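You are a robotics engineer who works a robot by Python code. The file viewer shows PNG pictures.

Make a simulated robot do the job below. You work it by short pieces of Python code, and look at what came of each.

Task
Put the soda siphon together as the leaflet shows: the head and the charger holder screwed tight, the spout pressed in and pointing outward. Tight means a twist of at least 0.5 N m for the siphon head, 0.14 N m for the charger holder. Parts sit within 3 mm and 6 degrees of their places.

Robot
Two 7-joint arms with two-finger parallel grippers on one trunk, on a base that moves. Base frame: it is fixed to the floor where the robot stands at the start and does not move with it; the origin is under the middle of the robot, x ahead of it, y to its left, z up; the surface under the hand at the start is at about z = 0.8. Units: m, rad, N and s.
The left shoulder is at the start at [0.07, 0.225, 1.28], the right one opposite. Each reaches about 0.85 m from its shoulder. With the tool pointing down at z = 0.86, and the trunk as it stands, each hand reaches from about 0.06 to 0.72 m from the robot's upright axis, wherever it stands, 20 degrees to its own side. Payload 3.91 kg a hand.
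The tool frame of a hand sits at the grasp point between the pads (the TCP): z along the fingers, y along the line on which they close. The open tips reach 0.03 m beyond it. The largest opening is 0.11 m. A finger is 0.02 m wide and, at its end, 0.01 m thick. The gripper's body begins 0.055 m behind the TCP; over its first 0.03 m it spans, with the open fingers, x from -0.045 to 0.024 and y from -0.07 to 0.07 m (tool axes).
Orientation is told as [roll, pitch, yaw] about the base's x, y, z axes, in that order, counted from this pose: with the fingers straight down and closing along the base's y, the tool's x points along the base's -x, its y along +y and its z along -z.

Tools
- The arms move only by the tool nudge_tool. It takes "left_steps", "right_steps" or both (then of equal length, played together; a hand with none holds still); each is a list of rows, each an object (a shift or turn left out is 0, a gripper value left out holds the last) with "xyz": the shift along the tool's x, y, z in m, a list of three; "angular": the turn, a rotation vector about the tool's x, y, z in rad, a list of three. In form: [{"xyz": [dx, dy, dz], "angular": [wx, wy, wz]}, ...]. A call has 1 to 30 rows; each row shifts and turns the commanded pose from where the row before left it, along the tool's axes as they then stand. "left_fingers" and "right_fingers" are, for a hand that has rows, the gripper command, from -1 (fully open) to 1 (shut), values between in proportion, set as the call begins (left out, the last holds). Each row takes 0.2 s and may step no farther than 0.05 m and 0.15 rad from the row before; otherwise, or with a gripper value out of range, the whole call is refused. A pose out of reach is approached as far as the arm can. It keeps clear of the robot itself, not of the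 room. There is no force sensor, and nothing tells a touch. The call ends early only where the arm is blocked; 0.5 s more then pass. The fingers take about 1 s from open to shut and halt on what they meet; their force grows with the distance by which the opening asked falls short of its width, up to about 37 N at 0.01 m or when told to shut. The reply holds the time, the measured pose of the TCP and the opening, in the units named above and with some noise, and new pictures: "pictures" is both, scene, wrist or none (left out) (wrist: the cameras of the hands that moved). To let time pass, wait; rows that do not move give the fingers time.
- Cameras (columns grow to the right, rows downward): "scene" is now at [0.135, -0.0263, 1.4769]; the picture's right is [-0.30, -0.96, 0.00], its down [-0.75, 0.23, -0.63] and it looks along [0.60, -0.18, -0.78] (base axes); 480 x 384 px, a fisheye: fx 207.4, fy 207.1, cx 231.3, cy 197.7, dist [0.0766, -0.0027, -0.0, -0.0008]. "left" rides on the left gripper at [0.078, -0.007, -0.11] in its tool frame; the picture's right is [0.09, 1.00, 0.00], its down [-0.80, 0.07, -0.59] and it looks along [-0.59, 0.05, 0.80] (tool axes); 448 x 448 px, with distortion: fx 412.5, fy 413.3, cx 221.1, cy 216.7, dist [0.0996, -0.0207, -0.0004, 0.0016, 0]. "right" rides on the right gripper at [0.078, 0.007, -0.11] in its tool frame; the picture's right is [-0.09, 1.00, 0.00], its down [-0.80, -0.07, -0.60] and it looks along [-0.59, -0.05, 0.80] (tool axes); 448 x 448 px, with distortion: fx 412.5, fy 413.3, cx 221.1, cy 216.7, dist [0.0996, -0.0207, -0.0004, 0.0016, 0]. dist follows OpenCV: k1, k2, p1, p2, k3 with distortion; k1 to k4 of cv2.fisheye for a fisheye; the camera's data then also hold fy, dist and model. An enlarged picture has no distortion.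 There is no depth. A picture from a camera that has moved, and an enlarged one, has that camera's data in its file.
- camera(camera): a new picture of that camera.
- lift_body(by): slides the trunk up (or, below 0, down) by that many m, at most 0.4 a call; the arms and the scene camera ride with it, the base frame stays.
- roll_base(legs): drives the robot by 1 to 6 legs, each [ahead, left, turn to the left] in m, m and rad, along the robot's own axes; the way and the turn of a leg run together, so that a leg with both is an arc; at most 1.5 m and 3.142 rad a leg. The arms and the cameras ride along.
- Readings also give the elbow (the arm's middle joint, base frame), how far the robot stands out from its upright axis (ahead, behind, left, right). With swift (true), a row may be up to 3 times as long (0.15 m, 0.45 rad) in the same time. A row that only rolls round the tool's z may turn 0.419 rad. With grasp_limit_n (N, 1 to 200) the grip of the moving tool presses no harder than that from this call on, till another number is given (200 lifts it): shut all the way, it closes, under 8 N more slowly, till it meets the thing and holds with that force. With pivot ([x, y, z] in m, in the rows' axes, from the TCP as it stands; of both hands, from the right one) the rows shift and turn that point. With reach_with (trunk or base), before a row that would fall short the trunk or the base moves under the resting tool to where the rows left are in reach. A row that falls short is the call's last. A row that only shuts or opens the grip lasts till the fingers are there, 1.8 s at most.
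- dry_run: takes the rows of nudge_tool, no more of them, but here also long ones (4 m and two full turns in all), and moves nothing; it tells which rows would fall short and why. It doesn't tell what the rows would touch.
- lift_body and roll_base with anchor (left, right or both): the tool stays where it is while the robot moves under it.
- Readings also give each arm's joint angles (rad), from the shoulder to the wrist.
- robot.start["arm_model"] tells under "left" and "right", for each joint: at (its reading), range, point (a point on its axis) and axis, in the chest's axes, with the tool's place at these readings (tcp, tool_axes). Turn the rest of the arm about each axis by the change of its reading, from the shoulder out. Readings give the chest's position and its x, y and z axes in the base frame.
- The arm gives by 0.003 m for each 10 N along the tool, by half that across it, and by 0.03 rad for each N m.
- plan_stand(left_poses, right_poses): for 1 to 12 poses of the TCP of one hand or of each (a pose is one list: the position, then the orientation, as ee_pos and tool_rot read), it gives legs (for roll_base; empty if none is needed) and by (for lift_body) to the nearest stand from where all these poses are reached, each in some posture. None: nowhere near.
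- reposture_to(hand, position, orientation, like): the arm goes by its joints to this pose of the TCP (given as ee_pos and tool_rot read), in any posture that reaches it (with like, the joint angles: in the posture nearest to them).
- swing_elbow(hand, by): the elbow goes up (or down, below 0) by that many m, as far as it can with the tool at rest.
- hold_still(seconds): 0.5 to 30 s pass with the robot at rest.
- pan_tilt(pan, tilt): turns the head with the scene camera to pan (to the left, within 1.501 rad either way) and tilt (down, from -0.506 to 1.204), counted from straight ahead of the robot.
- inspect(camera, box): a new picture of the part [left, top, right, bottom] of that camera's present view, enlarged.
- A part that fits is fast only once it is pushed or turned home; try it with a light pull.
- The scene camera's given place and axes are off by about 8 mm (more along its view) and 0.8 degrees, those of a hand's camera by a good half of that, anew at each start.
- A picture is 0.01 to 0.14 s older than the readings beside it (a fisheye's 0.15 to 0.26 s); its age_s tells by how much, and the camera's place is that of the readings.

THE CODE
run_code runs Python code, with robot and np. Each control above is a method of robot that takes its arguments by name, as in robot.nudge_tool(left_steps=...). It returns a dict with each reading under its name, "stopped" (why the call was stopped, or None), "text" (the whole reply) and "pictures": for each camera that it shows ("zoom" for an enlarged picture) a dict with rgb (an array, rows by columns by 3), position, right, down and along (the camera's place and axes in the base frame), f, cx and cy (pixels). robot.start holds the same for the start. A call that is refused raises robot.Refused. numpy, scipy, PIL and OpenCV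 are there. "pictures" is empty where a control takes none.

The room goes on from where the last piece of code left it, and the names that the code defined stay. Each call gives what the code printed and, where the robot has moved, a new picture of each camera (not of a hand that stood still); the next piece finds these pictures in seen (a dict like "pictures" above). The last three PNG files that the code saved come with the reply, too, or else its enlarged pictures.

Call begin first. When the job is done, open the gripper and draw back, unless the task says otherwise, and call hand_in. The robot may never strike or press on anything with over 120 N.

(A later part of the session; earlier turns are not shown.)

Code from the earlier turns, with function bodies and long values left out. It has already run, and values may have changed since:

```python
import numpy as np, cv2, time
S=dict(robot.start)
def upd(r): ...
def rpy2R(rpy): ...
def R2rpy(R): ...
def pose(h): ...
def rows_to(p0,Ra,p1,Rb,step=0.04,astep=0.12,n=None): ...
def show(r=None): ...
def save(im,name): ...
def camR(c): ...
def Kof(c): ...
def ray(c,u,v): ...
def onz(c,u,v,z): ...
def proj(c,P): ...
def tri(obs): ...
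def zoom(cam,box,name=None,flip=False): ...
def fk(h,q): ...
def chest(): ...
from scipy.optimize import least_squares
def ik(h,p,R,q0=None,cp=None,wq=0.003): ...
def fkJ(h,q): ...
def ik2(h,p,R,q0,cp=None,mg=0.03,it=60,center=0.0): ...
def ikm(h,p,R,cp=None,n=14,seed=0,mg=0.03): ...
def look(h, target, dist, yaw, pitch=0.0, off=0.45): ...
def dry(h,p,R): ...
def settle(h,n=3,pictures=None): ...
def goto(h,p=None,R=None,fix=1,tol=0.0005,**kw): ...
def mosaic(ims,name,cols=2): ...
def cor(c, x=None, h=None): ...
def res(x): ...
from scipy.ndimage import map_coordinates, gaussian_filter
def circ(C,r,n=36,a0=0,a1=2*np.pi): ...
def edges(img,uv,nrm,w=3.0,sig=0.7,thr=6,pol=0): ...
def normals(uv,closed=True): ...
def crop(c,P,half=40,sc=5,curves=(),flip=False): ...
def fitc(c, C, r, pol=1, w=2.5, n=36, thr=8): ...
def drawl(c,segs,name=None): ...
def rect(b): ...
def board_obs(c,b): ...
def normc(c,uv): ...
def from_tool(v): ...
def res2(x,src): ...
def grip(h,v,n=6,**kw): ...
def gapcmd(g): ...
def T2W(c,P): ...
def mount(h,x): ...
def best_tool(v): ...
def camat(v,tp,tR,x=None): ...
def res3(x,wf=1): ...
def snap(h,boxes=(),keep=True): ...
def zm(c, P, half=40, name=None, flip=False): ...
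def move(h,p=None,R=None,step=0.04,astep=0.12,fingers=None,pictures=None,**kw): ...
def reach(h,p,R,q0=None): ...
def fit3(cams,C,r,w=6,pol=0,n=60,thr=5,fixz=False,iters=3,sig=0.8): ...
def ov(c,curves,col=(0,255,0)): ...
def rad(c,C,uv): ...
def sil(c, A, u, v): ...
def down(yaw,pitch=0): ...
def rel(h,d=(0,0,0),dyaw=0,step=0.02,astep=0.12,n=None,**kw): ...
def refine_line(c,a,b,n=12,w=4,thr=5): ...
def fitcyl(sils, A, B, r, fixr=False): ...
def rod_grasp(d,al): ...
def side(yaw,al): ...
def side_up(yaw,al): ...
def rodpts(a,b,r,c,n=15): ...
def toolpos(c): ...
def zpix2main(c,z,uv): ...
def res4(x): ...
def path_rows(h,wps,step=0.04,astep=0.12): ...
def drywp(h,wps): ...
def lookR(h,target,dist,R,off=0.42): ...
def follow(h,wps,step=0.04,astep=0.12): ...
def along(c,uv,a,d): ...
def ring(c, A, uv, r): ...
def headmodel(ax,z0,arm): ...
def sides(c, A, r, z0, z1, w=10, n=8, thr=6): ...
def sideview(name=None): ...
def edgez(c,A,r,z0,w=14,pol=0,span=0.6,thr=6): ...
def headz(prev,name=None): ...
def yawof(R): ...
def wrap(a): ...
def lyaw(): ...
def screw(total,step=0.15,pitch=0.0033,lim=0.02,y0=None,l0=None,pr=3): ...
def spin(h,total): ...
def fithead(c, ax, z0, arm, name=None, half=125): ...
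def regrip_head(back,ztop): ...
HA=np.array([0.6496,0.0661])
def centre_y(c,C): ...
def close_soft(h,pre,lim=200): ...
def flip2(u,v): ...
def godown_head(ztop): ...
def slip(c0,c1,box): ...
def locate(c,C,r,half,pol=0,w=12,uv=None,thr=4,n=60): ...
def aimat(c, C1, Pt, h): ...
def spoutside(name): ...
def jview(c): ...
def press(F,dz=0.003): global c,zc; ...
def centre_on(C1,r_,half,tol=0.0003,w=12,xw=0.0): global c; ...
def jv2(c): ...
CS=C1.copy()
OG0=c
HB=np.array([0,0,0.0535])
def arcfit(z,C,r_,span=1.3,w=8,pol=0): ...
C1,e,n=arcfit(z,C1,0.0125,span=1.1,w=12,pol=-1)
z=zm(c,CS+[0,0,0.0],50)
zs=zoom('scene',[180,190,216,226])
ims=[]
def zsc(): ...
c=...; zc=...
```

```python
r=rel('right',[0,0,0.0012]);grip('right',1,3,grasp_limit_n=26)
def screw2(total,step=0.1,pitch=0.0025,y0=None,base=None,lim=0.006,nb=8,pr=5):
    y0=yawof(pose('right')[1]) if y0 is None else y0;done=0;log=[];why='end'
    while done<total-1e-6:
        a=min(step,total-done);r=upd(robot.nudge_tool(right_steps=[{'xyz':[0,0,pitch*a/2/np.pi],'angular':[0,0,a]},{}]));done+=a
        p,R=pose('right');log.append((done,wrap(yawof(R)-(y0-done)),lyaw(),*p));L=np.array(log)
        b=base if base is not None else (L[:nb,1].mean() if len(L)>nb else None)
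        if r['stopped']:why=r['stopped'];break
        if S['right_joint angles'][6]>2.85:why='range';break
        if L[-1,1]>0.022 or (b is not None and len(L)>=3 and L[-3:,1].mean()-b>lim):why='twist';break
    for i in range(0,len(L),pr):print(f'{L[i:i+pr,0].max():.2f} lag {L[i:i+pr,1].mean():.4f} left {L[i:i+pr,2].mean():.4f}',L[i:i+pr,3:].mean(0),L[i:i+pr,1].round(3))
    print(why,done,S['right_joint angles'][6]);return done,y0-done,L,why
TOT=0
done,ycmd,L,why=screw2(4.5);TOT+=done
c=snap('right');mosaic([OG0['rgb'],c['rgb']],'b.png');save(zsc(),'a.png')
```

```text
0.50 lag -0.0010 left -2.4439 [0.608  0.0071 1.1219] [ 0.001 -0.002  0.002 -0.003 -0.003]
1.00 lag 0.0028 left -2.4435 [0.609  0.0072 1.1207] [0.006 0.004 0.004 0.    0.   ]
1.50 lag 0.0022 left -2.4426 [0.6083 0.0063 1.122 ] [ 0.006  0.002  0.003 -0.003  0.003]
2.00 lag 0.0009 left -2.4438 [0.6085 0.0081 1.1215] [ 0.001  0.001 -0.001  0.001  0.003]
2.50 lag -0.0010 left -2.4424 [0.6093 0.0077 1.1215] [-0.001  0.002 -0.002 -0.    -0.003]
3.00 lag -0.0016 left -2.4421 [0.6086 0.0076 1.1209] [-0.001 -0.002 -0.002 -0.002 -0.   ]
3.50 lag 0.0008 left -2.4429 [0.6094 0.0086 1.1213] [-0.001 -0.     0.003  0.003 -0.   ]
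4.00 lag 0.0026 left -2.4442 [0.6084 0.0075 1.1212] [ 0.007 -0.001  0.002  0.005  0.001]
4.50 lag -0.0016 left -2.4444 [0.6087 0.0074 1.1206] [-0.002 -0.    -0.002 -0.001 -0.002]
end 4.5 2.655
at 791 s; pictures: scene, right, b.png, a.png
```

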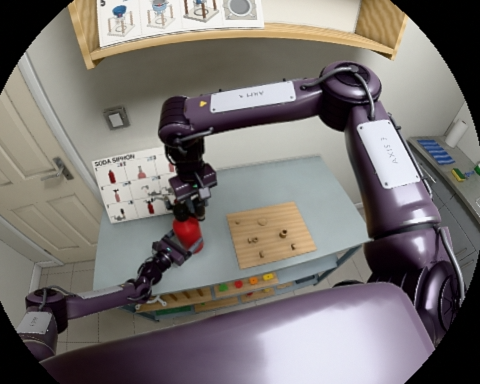

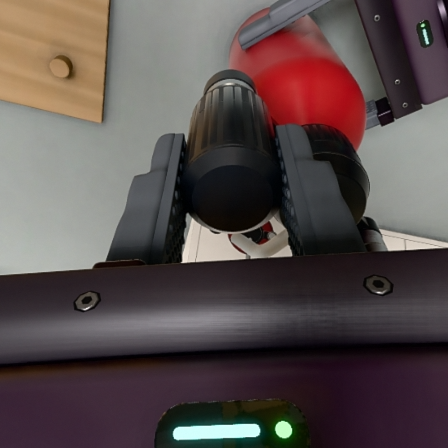

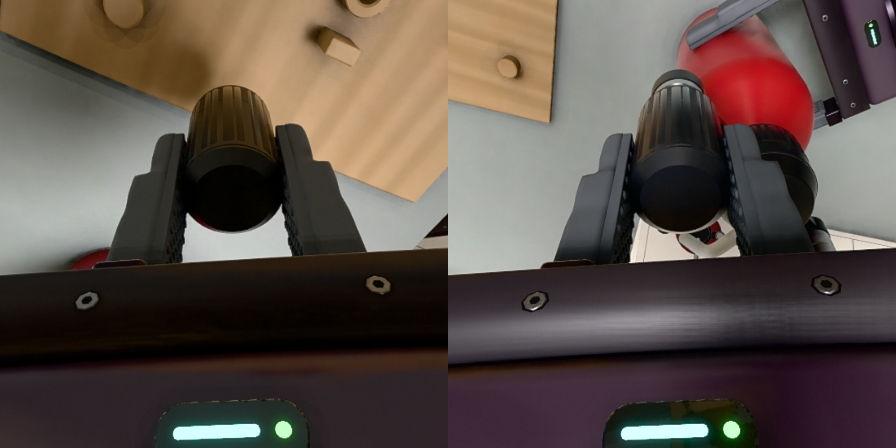

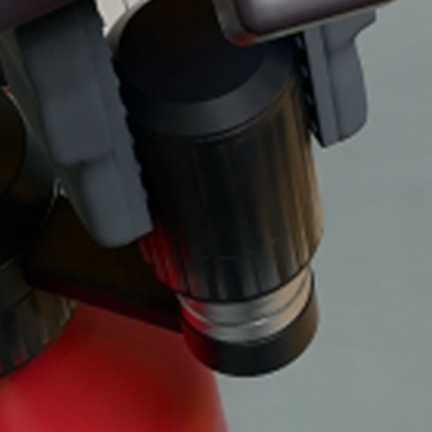

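```python
def regrip_holder(back,up=0.002):
    global c,ycmd
    rel('right',[0,0,up]);grip('right',gapcmd(0.052),6)
    spin('right',back);ycmd+=back;c=snap('right')
    top=toolpos(c)+c['bt'][1]@np.array([0,0,-0.0035])
    C1,o=centre_on(top,0.0131,75,tol=0.0004,w=22)
    assert np.linalg.norm(o[:2])<0.004
    close_soft('right',0.041,26);c=snap('right');print(toolpos(c),wrap(yawof(pose('right')[1])-ycmd),S['right_joint angles'][6])
    rel('right',[0,0,-0.001])
regrip_holder(5.45,0.0025);OG1=c
done,ycmd,L,why=screw2(5.5,y0=ycmd,pitch=0.0022,base=0.0005);TOT+=done
c=snap('right');mosaic([OG1['rgb'],c['rgb']],'b.png');save(zsc(),'a.png');print(TOT)
```

```text
off [ 0.0033  0.0017 -0.0035] 0.0157 1.12
off [ 0.0026  0.0007 -0.0039] 0.0162 1.68
off [-0.0002  0.0005 -0.0036] 0.013 0.06
off [-0.0008  0.0006 -0.0029] 0.0136 1.68
[0.0404, 0.034, 0.0338]
[0.6099 0.0092 1.1231] -0.001000000000000334 -2.564
0.50 lag -0.0002 left -2.4385 [0.6094 0.0083 1.1221] [-0.     0.004 -0.001 -0.    -0.004]
1.00 lag -0.0002 left -2.4403 [0.6092 0.0083 1.122 ] [ 0.     0.     0.004 -0.004 -0.001]
1.50 lag -0.0010 left -2.4385 [0.6091 0.008  1.1222] [ 0.002  0.003 -0.003 -0.001 -0.006]
2.00 lag -0.0026 left -2.4411 [0.6098 0.0082 1.122 ] [-0.004 -0.003 -0.002  0.001 -0.005]
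2.50 lag -0.0032 left -2.4380 [0.6101 0.0084 1.1217] [-0.003 -0.003 -0.004 -0.003 -0.003]
3.00 lag -0.0022 left -2.4377 [0.6113 0.0085 1.1227] [-0.001 -0.    -0.002 -0.002 -0.005]
3.50 lag -0.0038 left -2.4400 [0.6105 0.0086 1.1225] [-0.003 -0.006 -0.003 -0.002 -0.004]
4.00 lag -0.0012 left -2.4409 [0.6102 0.009  1.1223] [-0.001 -0.001 -0.001 -0.001 -0.001]
4.50 lag -0.0020 left -2.4408 [0.6099 0.0092 1.1219] [-0.    -0.    -0.002 -0.003 -0.004]
5.00 lag -0.0044 left -2.4416 [0.6106 0.0098 1.1213] [-0.006 -0.004 -0.002 -0.004 -0.005]
5.50 lag -0.0018 left -2.4418 [0.6112 0.0095 1.1211] [-0.003 -0.001 -0.001 -0.001 -0.002]
end 5.4999999999999964 2.702
9.999999999999996
at 840 s; pictures: scene, left, b.png, a.png
```

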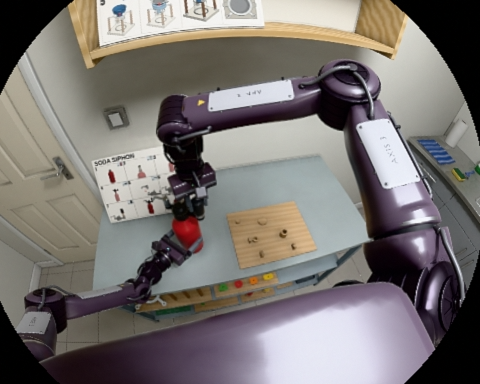

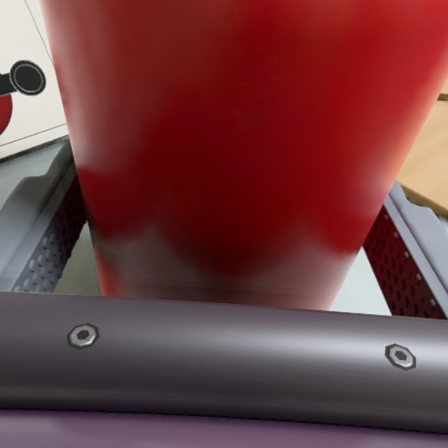

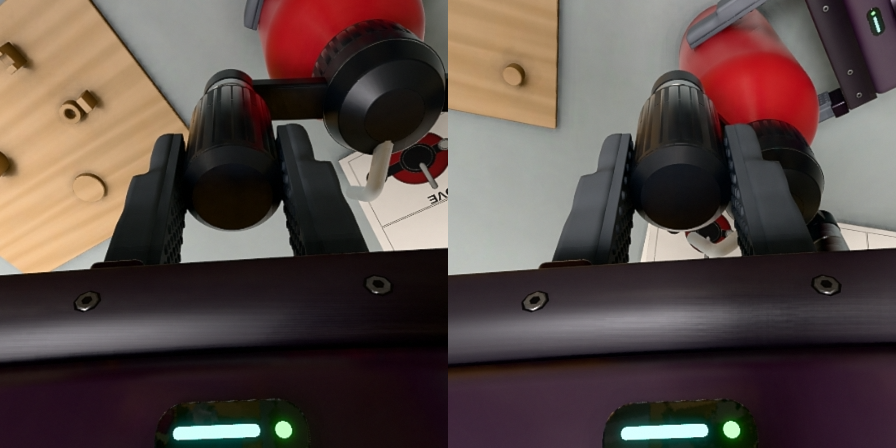

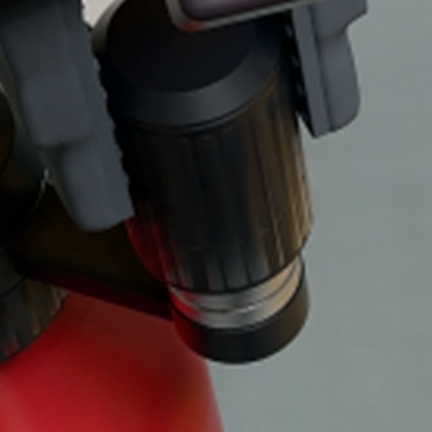

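```python
def hough_top(c,C,half=78,rs=((0.0131,0),(0.0169,-0.004))):
    z=zm(c,C,half);g=gaussian_filter(np.log(z['rgb'].astype(float).mean(2)+8),1.2);gy,gx=np.gradient(g)
    best=None;ex,ey=c['bt'][1][:,0],c['bt'][1][:,1]
    uv=np.vstack([proj(z,circ(C+[0,0,dz],r_,60)) for r_,dz in rs]);nr=np.vstack([normals(uv[i*60:(i+1)*60]) for i in range(len(rs))])
    u0=proj(z,C)[0];Jx=proj(z,C+0.001*ex)[0]-u0;Jy=proj(z,C+0.001*ey)[0]-u0
    for a in np.arange(-4,4.01,0.125):
        for b in np.arange(-4,4.01,0.125):
            q=uv+a*Jx+b*Jy;d=map_coordinates(gx,[q[:,1],q[:,0]],order=1)*nr[:,0]+map_coordinates(gy,[q[:,1],q[:,0]],order=1)*nr[:,1]
            s=np.minimum(np.abs(d),0.05).mean()
            if best is None or s>best[0]:best=(s,a,b)
    C1=C+0.001*(best[1]*ex+best[2]*ey);return C1,best,z
def regrip_holder(back,up=0.001,lim=26):
    global c,ycmd
    rel('right',[0,0,up]);grip('right',gapcmd(0.052),6)
    spin('right',back);ycmd+=back;c=snap('right')
    for i in range(3):
        top=np.r_[toolpos(c)[:2],HTOP];C1,b,z=hough_top(c,top);o=c['bt'][1].T@(C1-toolpos(c));print('off',o,b)
        if np.linalg.norm(o[:2])<0.0007 and abs(o[1])<0.0004 or i==2:break
        rel('right',c['bt'][1]@np.array([0.7*o[0],0.9*o[1],0]));c=snap('right')
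    save(ov(z,[circ(C1,0.0131),circ(C1-[0,0,0.004],0.0169)]),'c.png')
    assert abs(o[1])<0.001
    close_soft('right',0.041,lim);c=snap('right');print(toolpos(c),wrap(yawof(pose('right')[1])-ycmd),S['right_joint angles'][6])
HTOP=1.1255-TOT*0.002/2/np.pi;print(HTOP)
regrip_holder(5.5,0.0005);OG1=c
done,ycmd,L,why=screw2(5.5,y0=ycmd,pitch=0.0022,base=-0.001);TOT+=done
c=snap('right');mosaic([OG1['rgb'],c['rgb']],'b.png');save(zsc(),'a.png');print(TOT)
```

```text
1.122316901138162
off [-0.0004 -0.0004 -0.0009] (np.float64(0.04709745104022933), np.float64(-0.375), np.float64(-0.375))
[0.0406, 0.0333, 0.0327]
[0.6107 0.0094 1.1213] 0.002999999999996117 -2.59
0.50 lag -0.0014 left -2.4421 [0.6101 0.0091 1.1211] [ 0.001 -0.003 -0.003 -0.001 -0.001]
1.00 lag -0.0012 left -2.4419 [0.6102 0.0093 1.1216] [-0.    -0.001 -0.002 -0.    -0.003]
1.50 lag 0.0008 left -2.4412 [0.6099 0.0094 1.1211] [-0.003 -0.001  0.002  0.003  0.003]
2.00 lag -0.0022 left -2.4398 [0.6106 0.0091 1.1214] [-0.001 -0.002 -0.002 -0.004 -0.002]
2.50 lag 0.0006 left -2.4410 [0.6091 0.0103 1.1212] [-0.004  0.002  0.001  0.003  0.001]
3.00 lag -0.0012 left -2.4413 [0.6099 0.0093 1.1208] [ 0.004  0.001 -0.003 -0.002 -0.005]
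3.50 lag 0.0020 left -2.4428 [0.6104 0.0099 1.121 ] [ 0.005 -0.001  0.004 -0.     0.003]
4.00 lag -0.0016 left -2.4426 [0.6105 0.0101 1.121 ] [-0.002 -0.001 -0.001 -0.001 -0.002]
4.50 lag -0.0014 left -2.4445 [0.6106 0.009  1.1204] [-0.002 -0.003 -0.003  0.003 -0.001]
5.00 lag 0.0006 left -2.4440 [0.6108 0.009  1.1202] [-0.002 -0.     0.004  0.003 -0.001]
5.50 lag -0.0014 left -2.4441 [0.6107 0.0092 1.1201] [-0.002 -0.003 -0.001 -0.    -0.   ]
end 5.4999999999999964 2.698
15.499999999999993
at 886 s; pictures: scene, c.png, b.png, a.png
```

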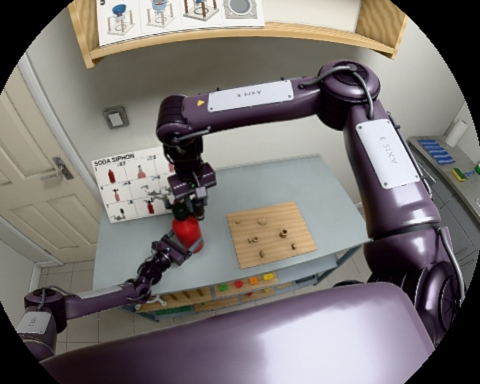

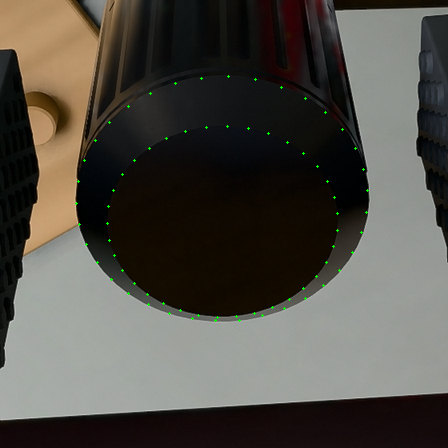

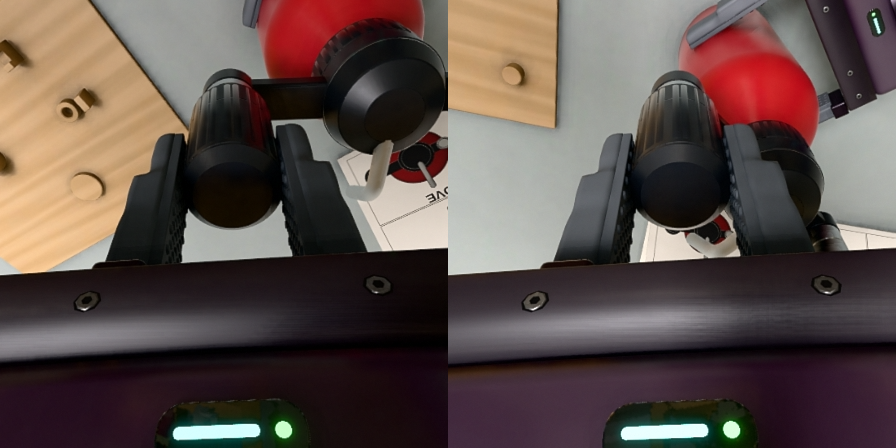

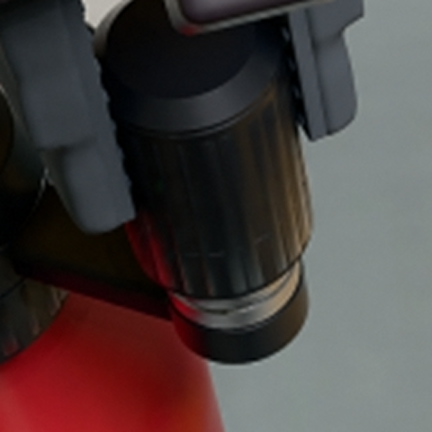

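```python
HTOP=1.1255-TOT*0.002/2/np.pi;print(HTOP)
regrip_holder(5.5,0.0003);OG1=c
done,ycmd,L,why=screw2(5.5,step=0.06,y0=ycmd,pitch=0.002,base=-0.0007,lim=0.0055,pr=6);TOT+=done
c=snap('right');mosaic([OG1['rgb'],c['rgb']],'b.png');save(zsc(),'a.png');print(TOT)
```

```text
1.1205661967641511
off [-0.0026 -0.0009  0.002 ] (np.float64(0.04809419988129041), np.float64(-2.625), np.float64(-0.875))
off [-0.0001 -0.0004  0.0025] (np.float64(0.04375703992887335), np.float64(-0.125), np.float64(-0.375))
[0.0411, 0.034, 0.0337]
[0.6114 0.0086 1.1213] 0.0019999999999926743 -2.599
0.36 lag 0.0020 left -2.4420 [0.6127 0.0077 1.1216] [ 0.003 -0.    -0.002  0.005  0.005  0.001]
0.72 lag 0.0045 left -2.4405 [0.6114 0.0069 1.121 ] [0.006 0.005 0.003 0.005 0.004 0.004]
1.08 lag 0.0023 left -2.4400 [0.6108 0.0081 1.1221] [0.005 0.002 0.004 0.001 0.001 0.001]
1.44 lag -0.0018 left -2.4396 [0.61   0.0089 1.1222] [-0.    -0.002 -0.002 -0.003 -0.003 -0.001]
1.80 lag 0.0032 left -2.4387 [0.611  0.0085 1.1224] [ 0.004  0.002  0.005 -0.     0.002  0.006]
2.16 lag 0.0015 left -2.4359 [0.611  0.0079 1.1226] [ 0.003 -0.001  0.005  0.004 -0.    -0.002]
2.34 lag 0.0050 left -2.4366 [0.6106 0.0086 1.1222] [0.004 0.005 0.006]
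twist 2.3400000000000016 -0.45
17.839999999999996
at 922 s; pictures: scene, right, c.png, b.png, a.png
```

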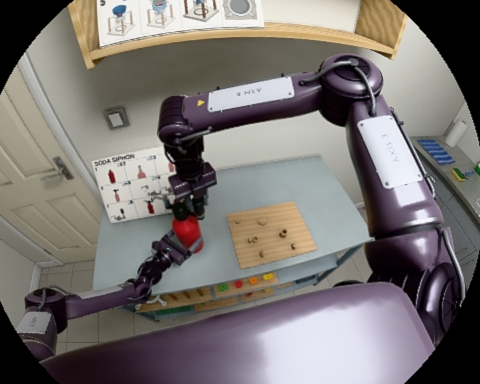

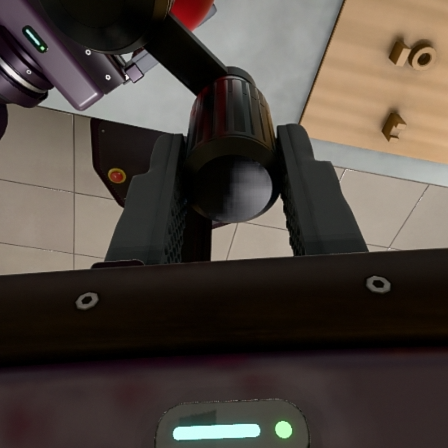

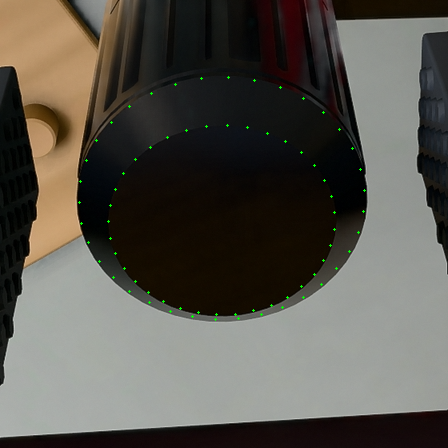

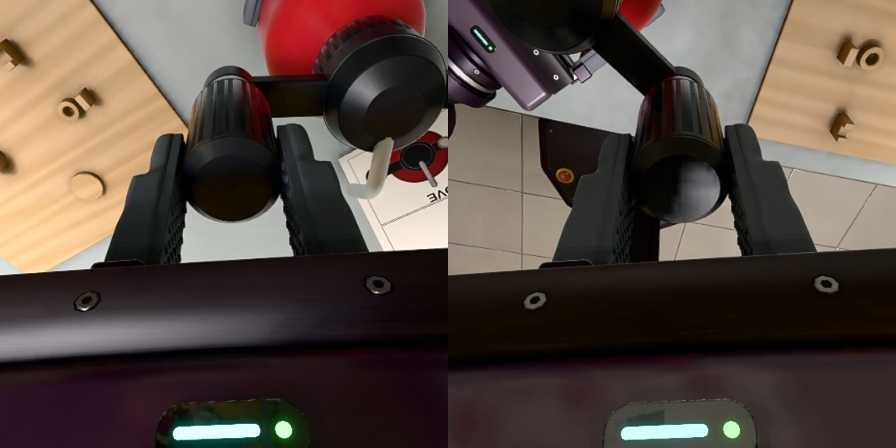

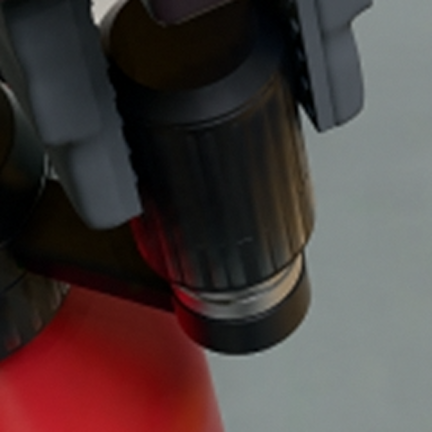

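```python
def holder_two(ztop):
    global c,ycmd
    y=ycmd%(2*np.pi);a=2.55-y;spin('right',a);ycmd+=a;c=snap('right');cA=c
    CA,bA,zA=hough_top(c,np.r_[toolpos(c)[:2],ztop]);oA=c['bt'][1].T@(CA-toolpos(c))
    spin('right',np.pi);ycmd+=np.pi;c=snap('right')
    CB,bB,zB=hough_top(c,np.r_[toolpos(c)[:2],ztop]);oB=c['bt'][1].T@(CB-toolpos(c))
    P,e=tri([(zA,*proj(zA,CA)[0]),(zB,*proj(zB,CB)[0])]);print(oA,oB,bA[0],bB[0],P,e,toolpos(c))
    mosaic([ov(zA,[circ(CA,0.0131),circ(CA-[0,0,0.004],0.0169)]),ov(zB,[circ(CB,0.0131),circ(CB-[0,0,0.004],0.0169)])],'c.png');return P
print(ycmd%(2*np.pi),yawof(pose('right')[1])%(2*np.pi))
grip('right',gapcmd(0.052),6);show()
HP=holder_two(1.118)
```

```text
3.364185307179592 3.3701853071795864
left [0.6411, 0.0776, 0.8872] [0.003, 1.421, 2.277] gap 0.093 q [0.735, 0.564, -1.904, 1.215, 0.742, 0.218, -2.014]
right [0.6108, 0.0069, 1.1221] [0.003, -0.001, -2.924] gap 0.0518 q [1.95, 0.239, -1.984, 1.611, -1.239, 0.349, -0.438]
t 923.4 stopped None
[-0.004   0.0004  0.0037] [-0.0009  0.0002  0.004 ] 0.04803040336398171 0.034676784078063246 [0.6095 0.0079 1.1213] [0.0002, 0.0002] [0.6106 0.0072 1.122 ]
at 928 s; pictures: scene, right, c.png
```

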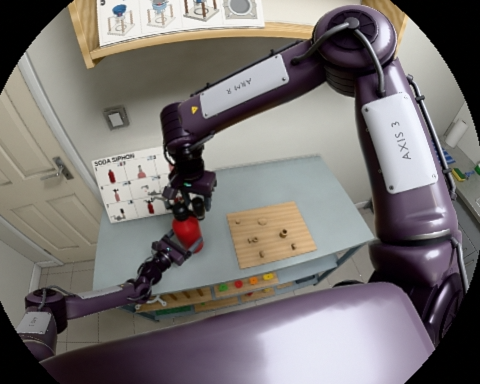

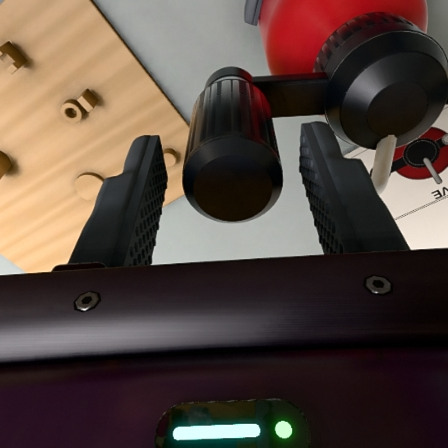

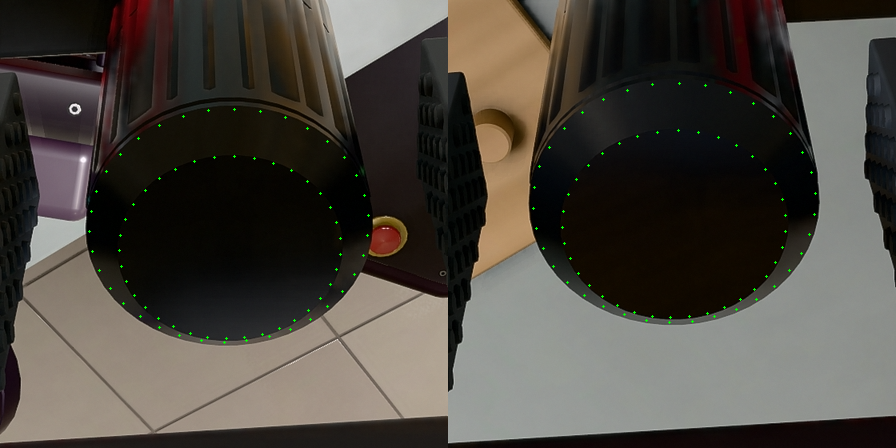

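```python
def grab_holder(HP,lim=26):
    global c
    rel('right',HP-[0,0,0.0035]-toolpos(c));c=snap('right')
    for i in range(3):
        C1,b,z=hough_top(c,np.r_[toolpos(c)[:2],HP[2]]);o=c['bt'][1].T@(C1-toolpos(c));print('off',o,round(b[0],3))
        if abs(o[1])<0.0004 or i==2:break
        rel('right',c['bt'][1]@np.array([0,0.9*o[1],0]));c=snap('right')
    assert abs(o[1])<0.001
    close_soft('right',0.041,lim);c=snap('right');print(toolpos(c),wrap(yawof(pose('right')[1])-ycmd),S['right_joint angles'][6])
grab_holder(HP);OG1=c
done,ycmd,L,why=screw2(5.5,step=0.06,y0=ycmd,pitch=0.0015,base=0.0,lim=0.0072,pr=6);TOT+=done
c=snap('right');mosaic([OG1['rgb'],c['rgb']],'b.png');save(zsc(),'a.png');print(TOT)
```

```text
off [-0.0003  0.0001 -0.0044] 0.049
[0.0407, 0.0331, 0.0331]
[0.6106 0.0079 1.1169] -0.0004073464102067881 -2.567
0.36 lag 0.0013 left -2.4435 [0.6107 0.0071 1.1171] [ 0.003 -0.    -0.002  0.005  0.003  0.001]
0.72 lag 0.0019 left -2.4423 [0.6106 0.007  1.1173] [-0.001  0.004  0.003  0.003  0.002  0.003]
1.08 lag 0.0011 left -2.4439 [0.6109 0.0083 1.1171] [-0.     0.001  0.004  0.004  0.002 -0.002]
1.44 lag -0.0001 left -2.4426 [0.6107 0.0085 1.1175] [ 0.005  0.001 -0.002 -0.    -0.    -0.002]
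1.80 lag -0.0016 left -2.4430 [0.6112 0.0082 1.1174] [-0.001 -0.002 -0.003  0.003 -0.002 -0.002]
2.16 lag 0.0016 left -2.4430 [0.6106 0.0085 1.1166] [-0.003  0.005  0.002  0.001  0.004  0.003]
2.52 lag 0.0009 left -2.4437 [0.6109 0.0084 1.117 ] [ 0.004 -0.    -0.002 -0.001  0.003  0.004]
2.88 lag 0.0017 left -2.4434 [0.6103 0.0079 1.1164] [0.001 0.    0.001 0.    0.004 0.002]
3.24 lag -0.0036 left -2.4433 [0.6105 0.0085 1.1167] [ 0.    -0.002 -0.005 -0.006 -0.005 -0.006]
3.60 lag 0.0007 left -2.4447 [0.6112 0.0089 1.1175] [ 0.002  0.002  0.001 -0.001  0.    -0.002]
3.96 lag -0.0016 left -2.4441 [0.6109 0.0078 1.1166] [-0.001 -0.006 -0.006  0.002  0.    -0.001]
4.32 lag -0.0004 left -2.4467 [0.6103 0.0086 1.1171] [ 0.001 -0.005 -0.005  0.003  0.     0.001]
4.68 lag -0.0001 left -2.4464 [0.6105 0.0086 1.1165] [-0.002  0.    -0.001  0.001 -0.001  0.   ]
5.04 lag -0.0036 left -2.4457 [0.6106 0.0087 1.117 ] [ 0.    -0.004 -0.007 -0.006 -0.006 -0.001]
5.40 lag -0.0013 left -2.4452 [0.6106 0.009  1.1166] [-0.001 -0.003 -0.002 -0.002  0.    -0.002]
5.50 lag -0.0001 left -2.4471 [0.6095 0.0092 1.117 ] [-0.001  0.   ]
end 5.5 2.724
23.339999999999996
at 988 s; pictures: scene, right, b.png, a.png
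```

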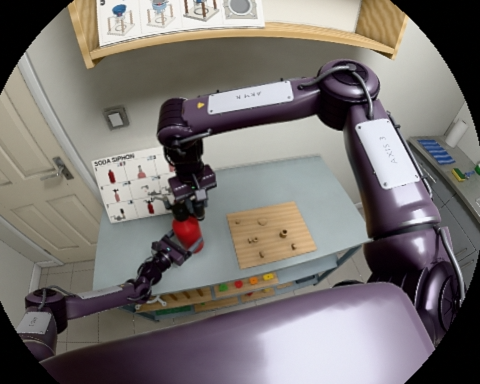

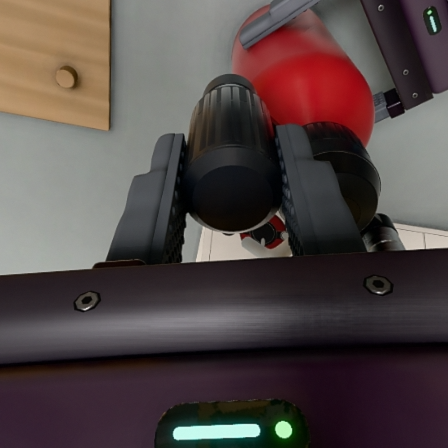

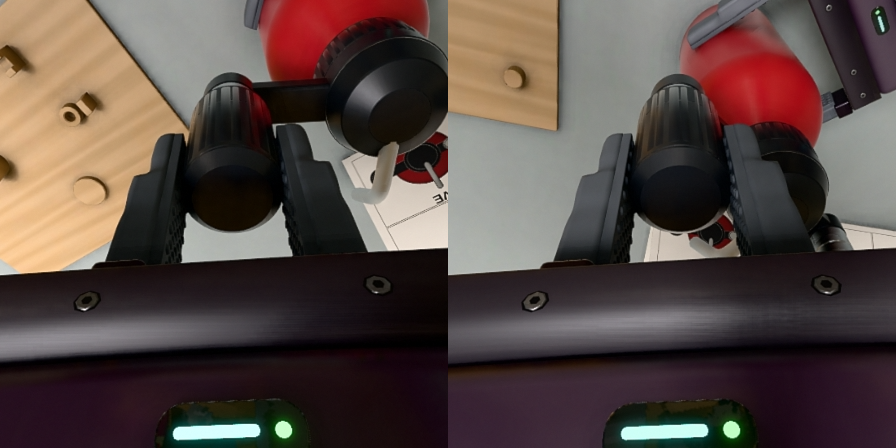

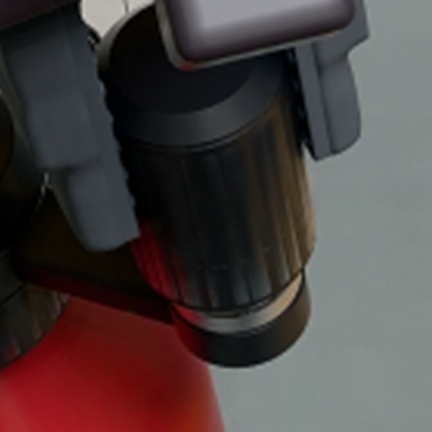

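```python
def next_stroke(zguess):
    global c,ycmd,TOT,HP,L,why,OG1
    grip('right',gapcmd(0.052),6);HP=holder_two(zguess)
    assert abs(HP[2]-zguess)<0.003 and np.linalg.norm(HP[:2]-toolpos(c)[:2])<0.004
    grab_holder(HP);OG1=c
    done,ycmd,L,why=screw2(5.5,step=0.06,y0=ycmd,pitch=0.0015,base=0.0,lim=0.0072,pr=6);TOT+=done
    c=snap('right');mosaic([OG1['rgb'],c['rgb']],'b.png');save(zsc(),'a.png');print(TOT)
next_stroke(1.120)
```

```text
[ 0.0014  0.0014 -0.003 ] [-0.0001  0.0005 -0.0014] 0.0487318868059386 0.046884556676652006 [0.6112 0.0079 1.1194] [0.0004, 0.0004] [0.6107 0.0082 1.1186]
off [-0.0005 -0.     -0.0038] 0.048
[0.0409, 0.0341, 0.0337]
[0.6103 0.0083 1.1153] -0.0054073464102066815 -2.567
0.36 lag -0.0026 left -2.4403 [0.612  0.008  1.1152] [-0.003 -0.006 -0.005  0.003  0.001 -0.003]
0.72 lag -0.0012 left -2.4411 [0.611  0.009  1.1151] [-0.006  0.003 -0.    -0.001 -0.003  0.002]
1.08 lag -0.0041 left -2.4418 [0.6108 0.0092 1.115 ] [-0.004 -0.    -0.001 -0.008 -0.004 -0.005]
1.44 lag -0.0044 left -2.4419 [0.6108 0.0093 1.115 ] [-0.008 -0.003 -0.004 -0.004 -0.003 -0.002]
1.80 lag 0.0016 left -2.4455 [0.6107 0.009  1.1149] [ 0.001 -0.     0.002 -0.001  0.006  0.004]
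2.10 lag 0.0060 left -2.4476 [0.6113 0.0084 1.1147] [-0.001 -0.     0.005  0.014  0.014]
twist 2.1000000000000014 -0.682
25.439999999999998
at 1022 s; pictures: scene, right, c.png, b.png, a.png
```

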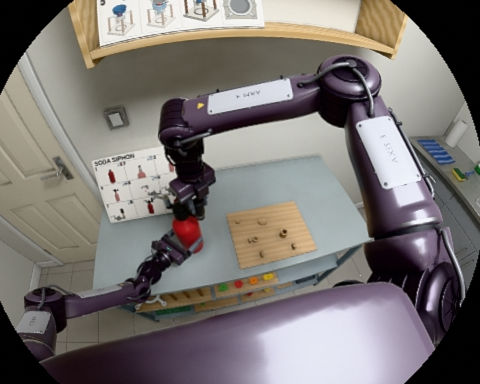

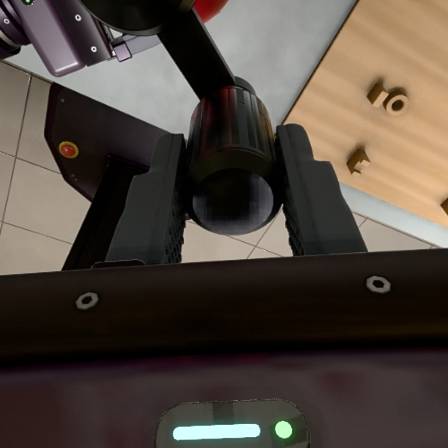

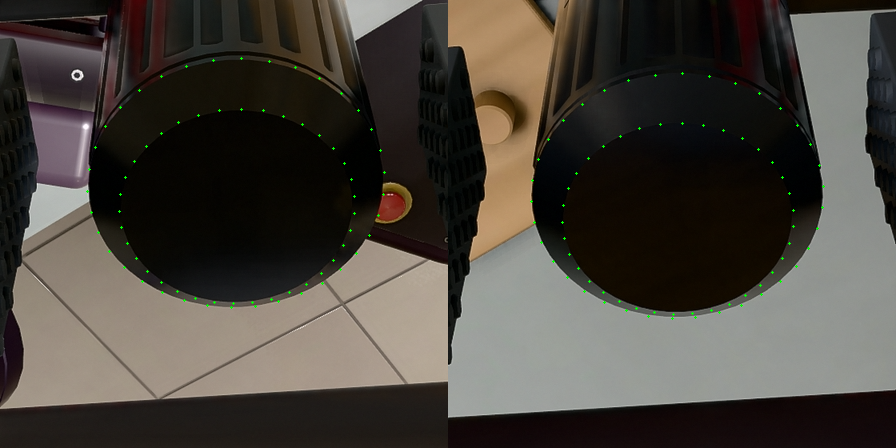

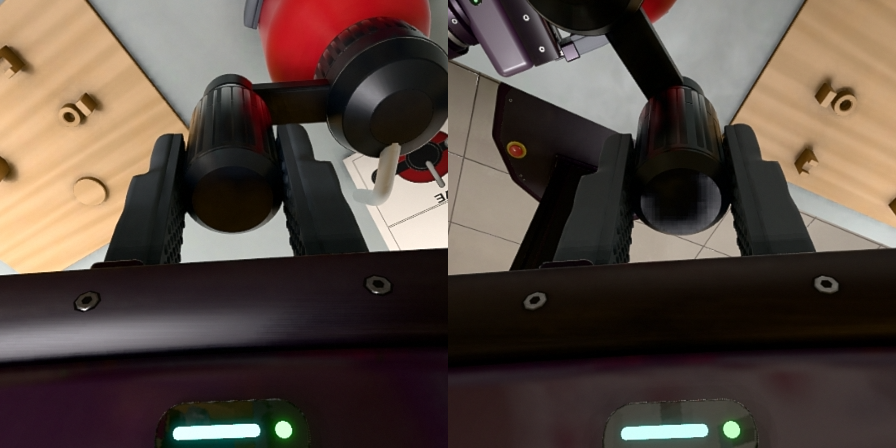

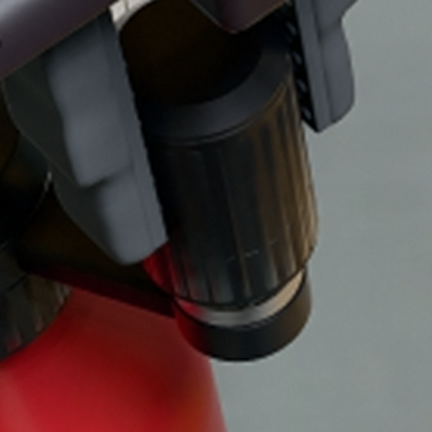

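```python
print(L[-12:,:3].round(4))
def sample(n=8):
    out=[]
    for i in range(n):
        s_=0.0002*(-1)**i
        upd(robot.nudge_tool(right_steps=[{'xyz':[0,0,s_]},{}]));out.append((wrap(yawof(pose('right')[1])-ycmd),lyaw()))
    out=np.array(out);print(out.T.round(4),out.mean(0));return out.mean(0)
m1=sample()
c=snap('right');zR0=zm(c,toolpos(c)-[0,0,0.025],60);save(zR0['rgb'],'a.png')
```

```text
[[ 1.44   -0.0024 -2.4432]
 [ 1.5     0.0006 -2.4462]
 [ 1.56   -0.0004 -2.4433]
 [ 1.62    0.0016 -2.4452]
 [ 1.68   -0.0014 -2.4462]
 [ 1.74    0.0056 -2.4441]
 [ 1.8     0.0036 -2.4481]
 [ 1.86   -0.0014 -2.4432]
 [ 1.92   -0.0004 -2.4473]
 [ 1.98    0.0046 -2.4452]
 [ 2.04    0.0136 -2.4502]
 [ 2.1     0.0136 -2.4522]]
[[ 0.0066  0.0076  0.0066  0.0066  0.0046  0.0046  0.0046  0.0046]
 [-2.4481 -2.4463 -2.4482 -2.4463 -2.4463 -2.4463 -2.4464 -2.4464]] [ 0.0057 -2.4468]
at 1027 s; pictures: scene, a.png
```

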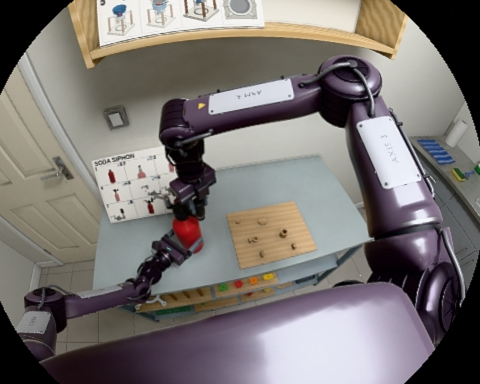

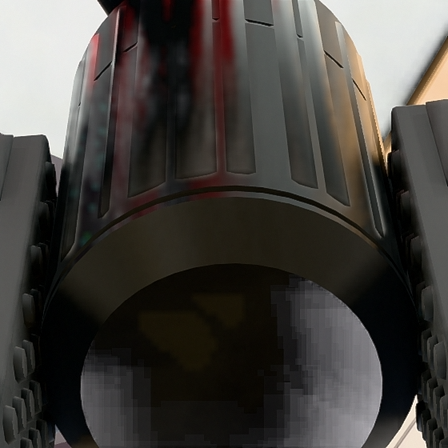

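```python
ims=[zR0['rgb']];LL=[]
for i in range(5):
    upd(robot.nudge_tool(right_steps=[{'angular':[0,0,0.025]},{}]));ycmd-=0.025;TOT+=0.025
    LL.append((wrap(yawof(pose('right')[1])-ycmd),lyaw()));print(np.round(LL[-1],4),S['right_finger_gap'])
    c=robot.camera(camera='right')['pictures']['right'];c['tp'],c['tR']=pose('right');c['h']='right';c['bt']=best_tool(c);c['cam']=camat(c,*c['bt'])
    ims.append(zm(c,toolpos(c)+c['bt'][1]@[0,0,0.025],60)['rgb'])
    if LL[-1][0]>0.018:break
mosaic(ims,'a.png',3);print(np.mean(LL,0))
```

```text
[ 0.0096 -2.4514] 0.0333
[ 0.0126 -2.4522] 0.0336
[ 0.0116 -2.4503] 0.0338
[ 0.0106 -2.4473] 0.0338
[ 0.0066 -2.4484] 0.0336
[ 0.0102 -2.4499]
at 1030 s; pictures: scene, right, a.png
```

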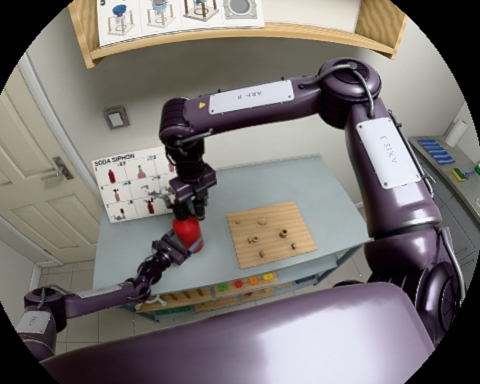

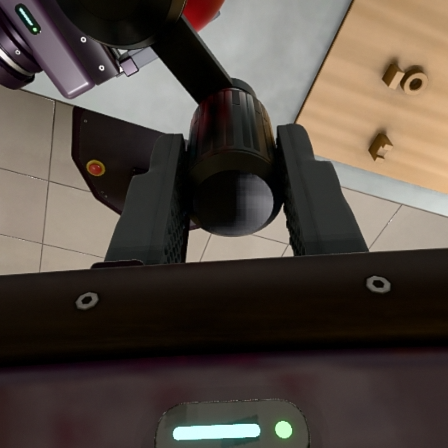

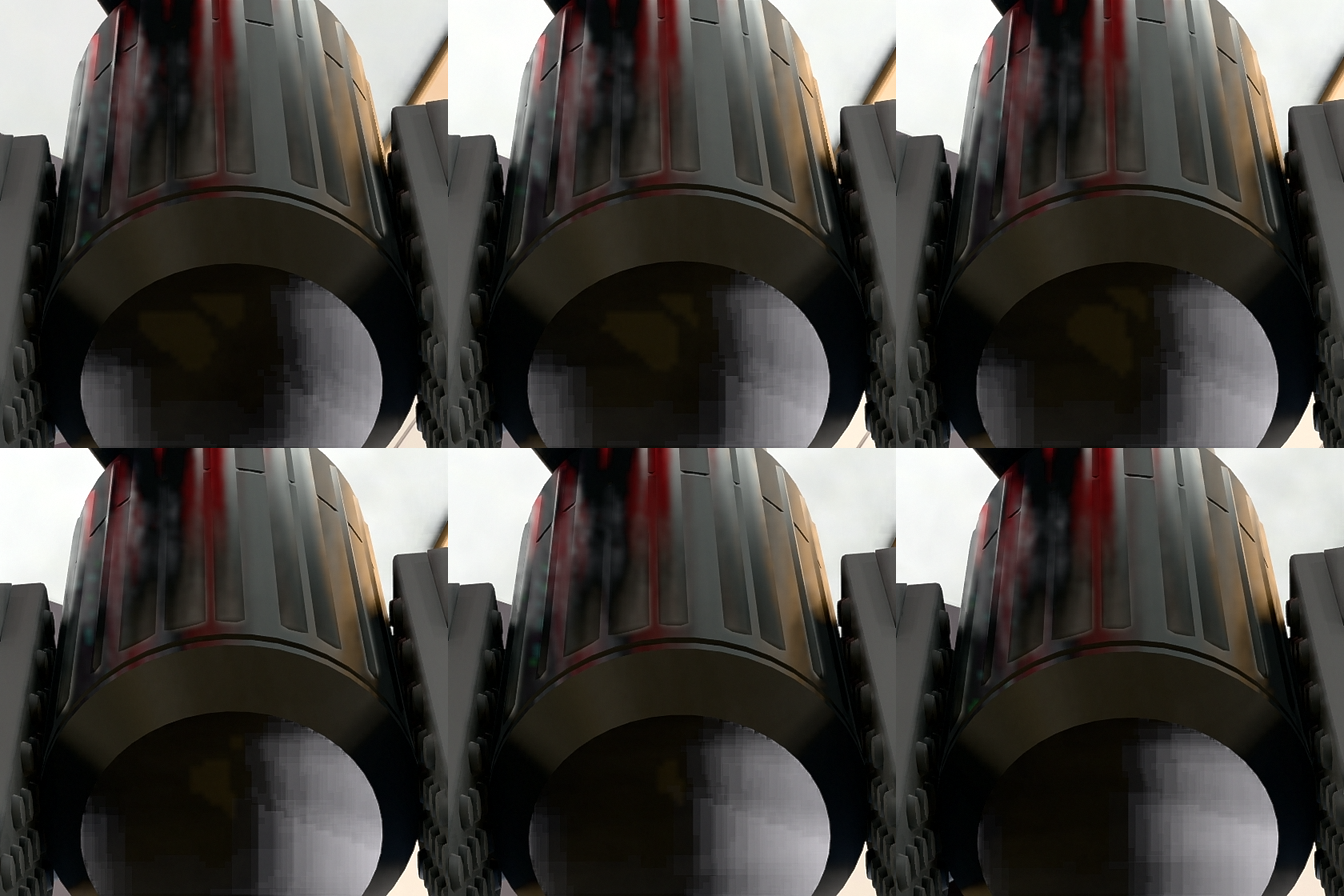

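```python
upd(robot.nudge_tool(right_steps=[{'angular':[0,0,-0.012]},{}]));ycmd+=0.012
print(grip('right',gapcmd(0.056),6,grasp_limit_n=200))
fl=[]
for i in range(6):
    rel('right',[0,0,0.012],step=0.012);fl.append((wrap(yawof(pose('right')[1])-ycmd),lyaw()))
print(np.round(fl,4).T,np.mean(fl,0))
grip('right',-1,3);show()
FC=np.r_[HA,1.06]
pF,RF=look('right',FC,0.36,2.0,-1.0,0.42);print(pF,reach('right',pF,RF))
wps=[([0.63,-0.06,1.21],down(2.3)),([0.68,-0.10,1.19],down(2.0,-0.5)),(pF,RF)]
t=drywp('right',wps);print(t)
if 'every row' in t:print(follow('right',wps))
c=snap('right');cF=c
z=zm(c,FC+[0,0,0.005],112);save(cv2.resize(z['rgb'][::-1,::-1],None,fx=2,fy=2,interpolation=cv2.INTER_CUBIC),'a.png')
z1=zm(c,[0.6105,0.008,1.06],42);z2=zm(c,[0.677,0.103,1.066],32)
mosaic([z1['rgb'][::-1,::-1],z2['rgb'][::-1,::-1]],'b.png')
```

```text
0.0557
[[-0.0094 -0.0094 -0.0114 -0.0084 -0.0084 -0.0084]
 [-2.4414 -2.4414 -2.4424 -2.4424 -2.4424 -2.4404]] [-0.0092 -2.4417]
left [0.6409, 0.0771, 0.8879] [0.003, 1.422, 2.273] gap 0.093 q [0.737, 0.565, -1.906, 1.215, 0.74, 0.218, -2.014]
right [0.6105, 0.0079, 1.187] [0.001, -0.003, -2.815] gap 0.1096 q [2.124, 0.229, -2.0, 1.621, -1.255, 0.52, -0.541]
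t 1037.5 stopped None
[ 0.7348 -0.1379  1.1202] (np.float64(0.0001), array([ 1.53,  0.17, -2.54,  0.3 , -0.96,  1.89,  0.1 ]))
every row is in reach
True
at 1044 s; pictures: scene, right, a.png, b.png
```

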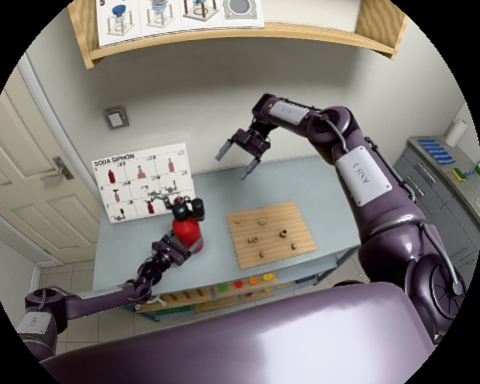

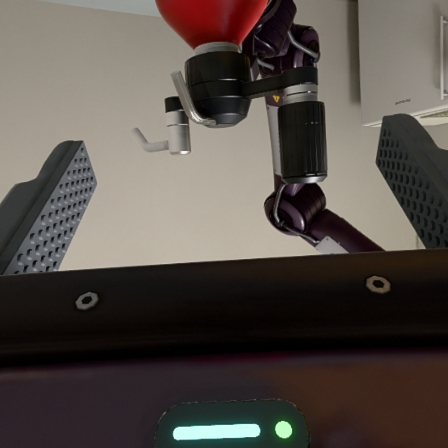

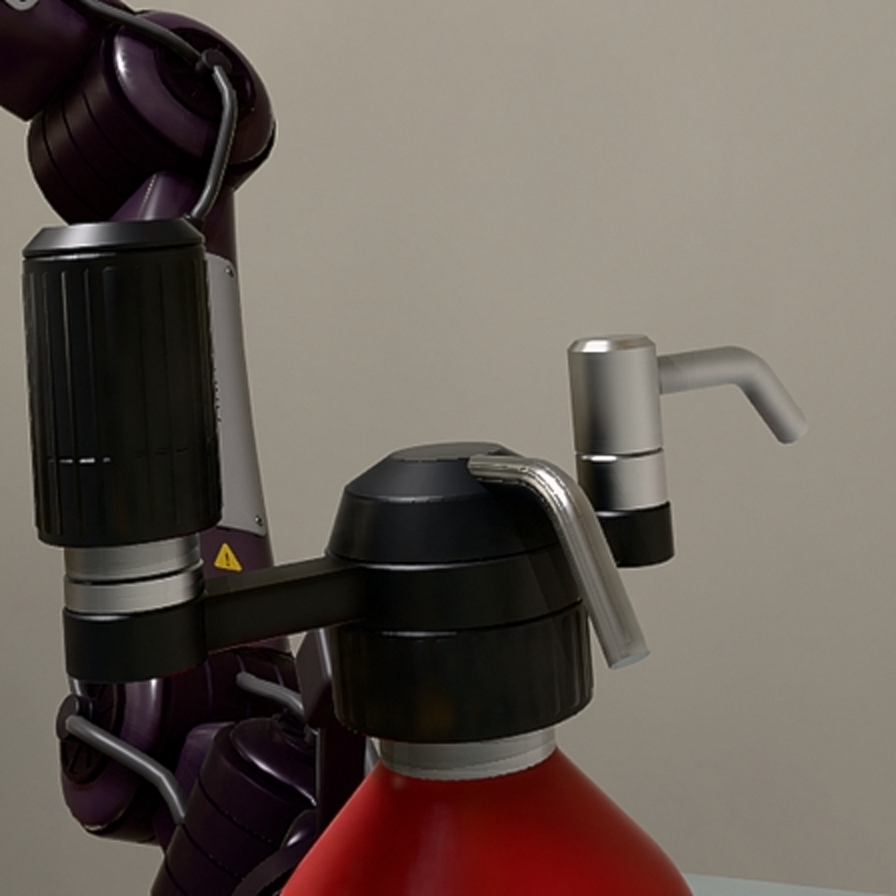

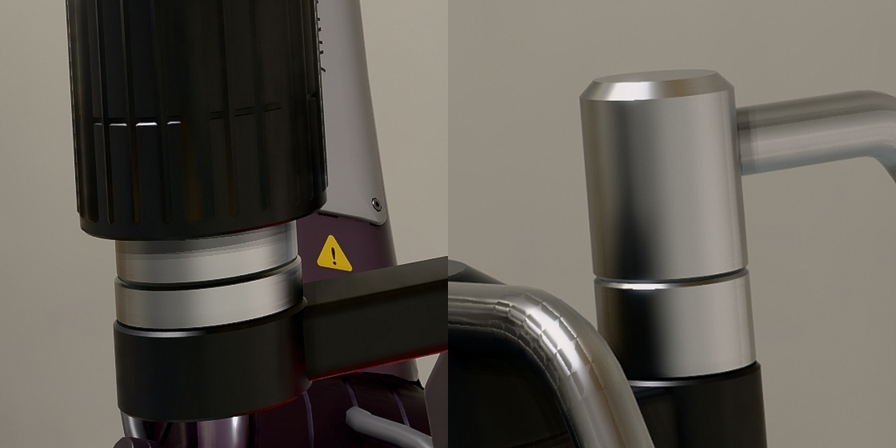

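```python
print(grip('left',gapcmd(0.10),6));print(grip('left',-1,4))
RLh=pose('left')[1]
r=rel('left',-0.11*RLh[:,2],step=0.012)
r=rel('left',[-0.04,0.05,0.06],step=0.02)
p,R=look('right',np.r_[HA,1.07]+[0.003,0.004,0],0.31,2.53,0.0,0.42);print(p,reach('right',p,R))
wps=[([0.68,-0.10,1.22],down(2.0,-0.4)),(p,R)]
t=drywp('right',wps);print(t)
if 'every row' in t:print(follow('right',wps))
c=snap('right');z=zm(c,np.r_[HA,1.075]+[0.003,0.004,0],165);zTop2=z
save(cv2.resize(z['rgb'],None,fx=2,fy=2,interpolation=cv2.INTER_CUBIC),'a.png');show()
```

```text
0.0999
0.1099
[0.6891 0.038  1.2428] (np.float64(0.0001), array([ 2.18, -0.08, -2.21,  1.09, -1.26,  0.85,  0.14]))
every row is in reach
True
left [0.5303, 0.2114, 0.9637] [0.015, 1.421, 2.29] gap 0.1099 q [0.785, 1.159, -2.037, 1.796, 0.796, 0.333, -2.169]
right [0.6899, 0.0381, 1.2445] [0.002, -0.009, 2.529] gap 0.1096 q [2.187, -0.07, -2.194, 1.1, -1.276, 0.845, 0.14]
t 1057.1 stopped None
at 1057 s; pictures: scene, right, left, a.png
```

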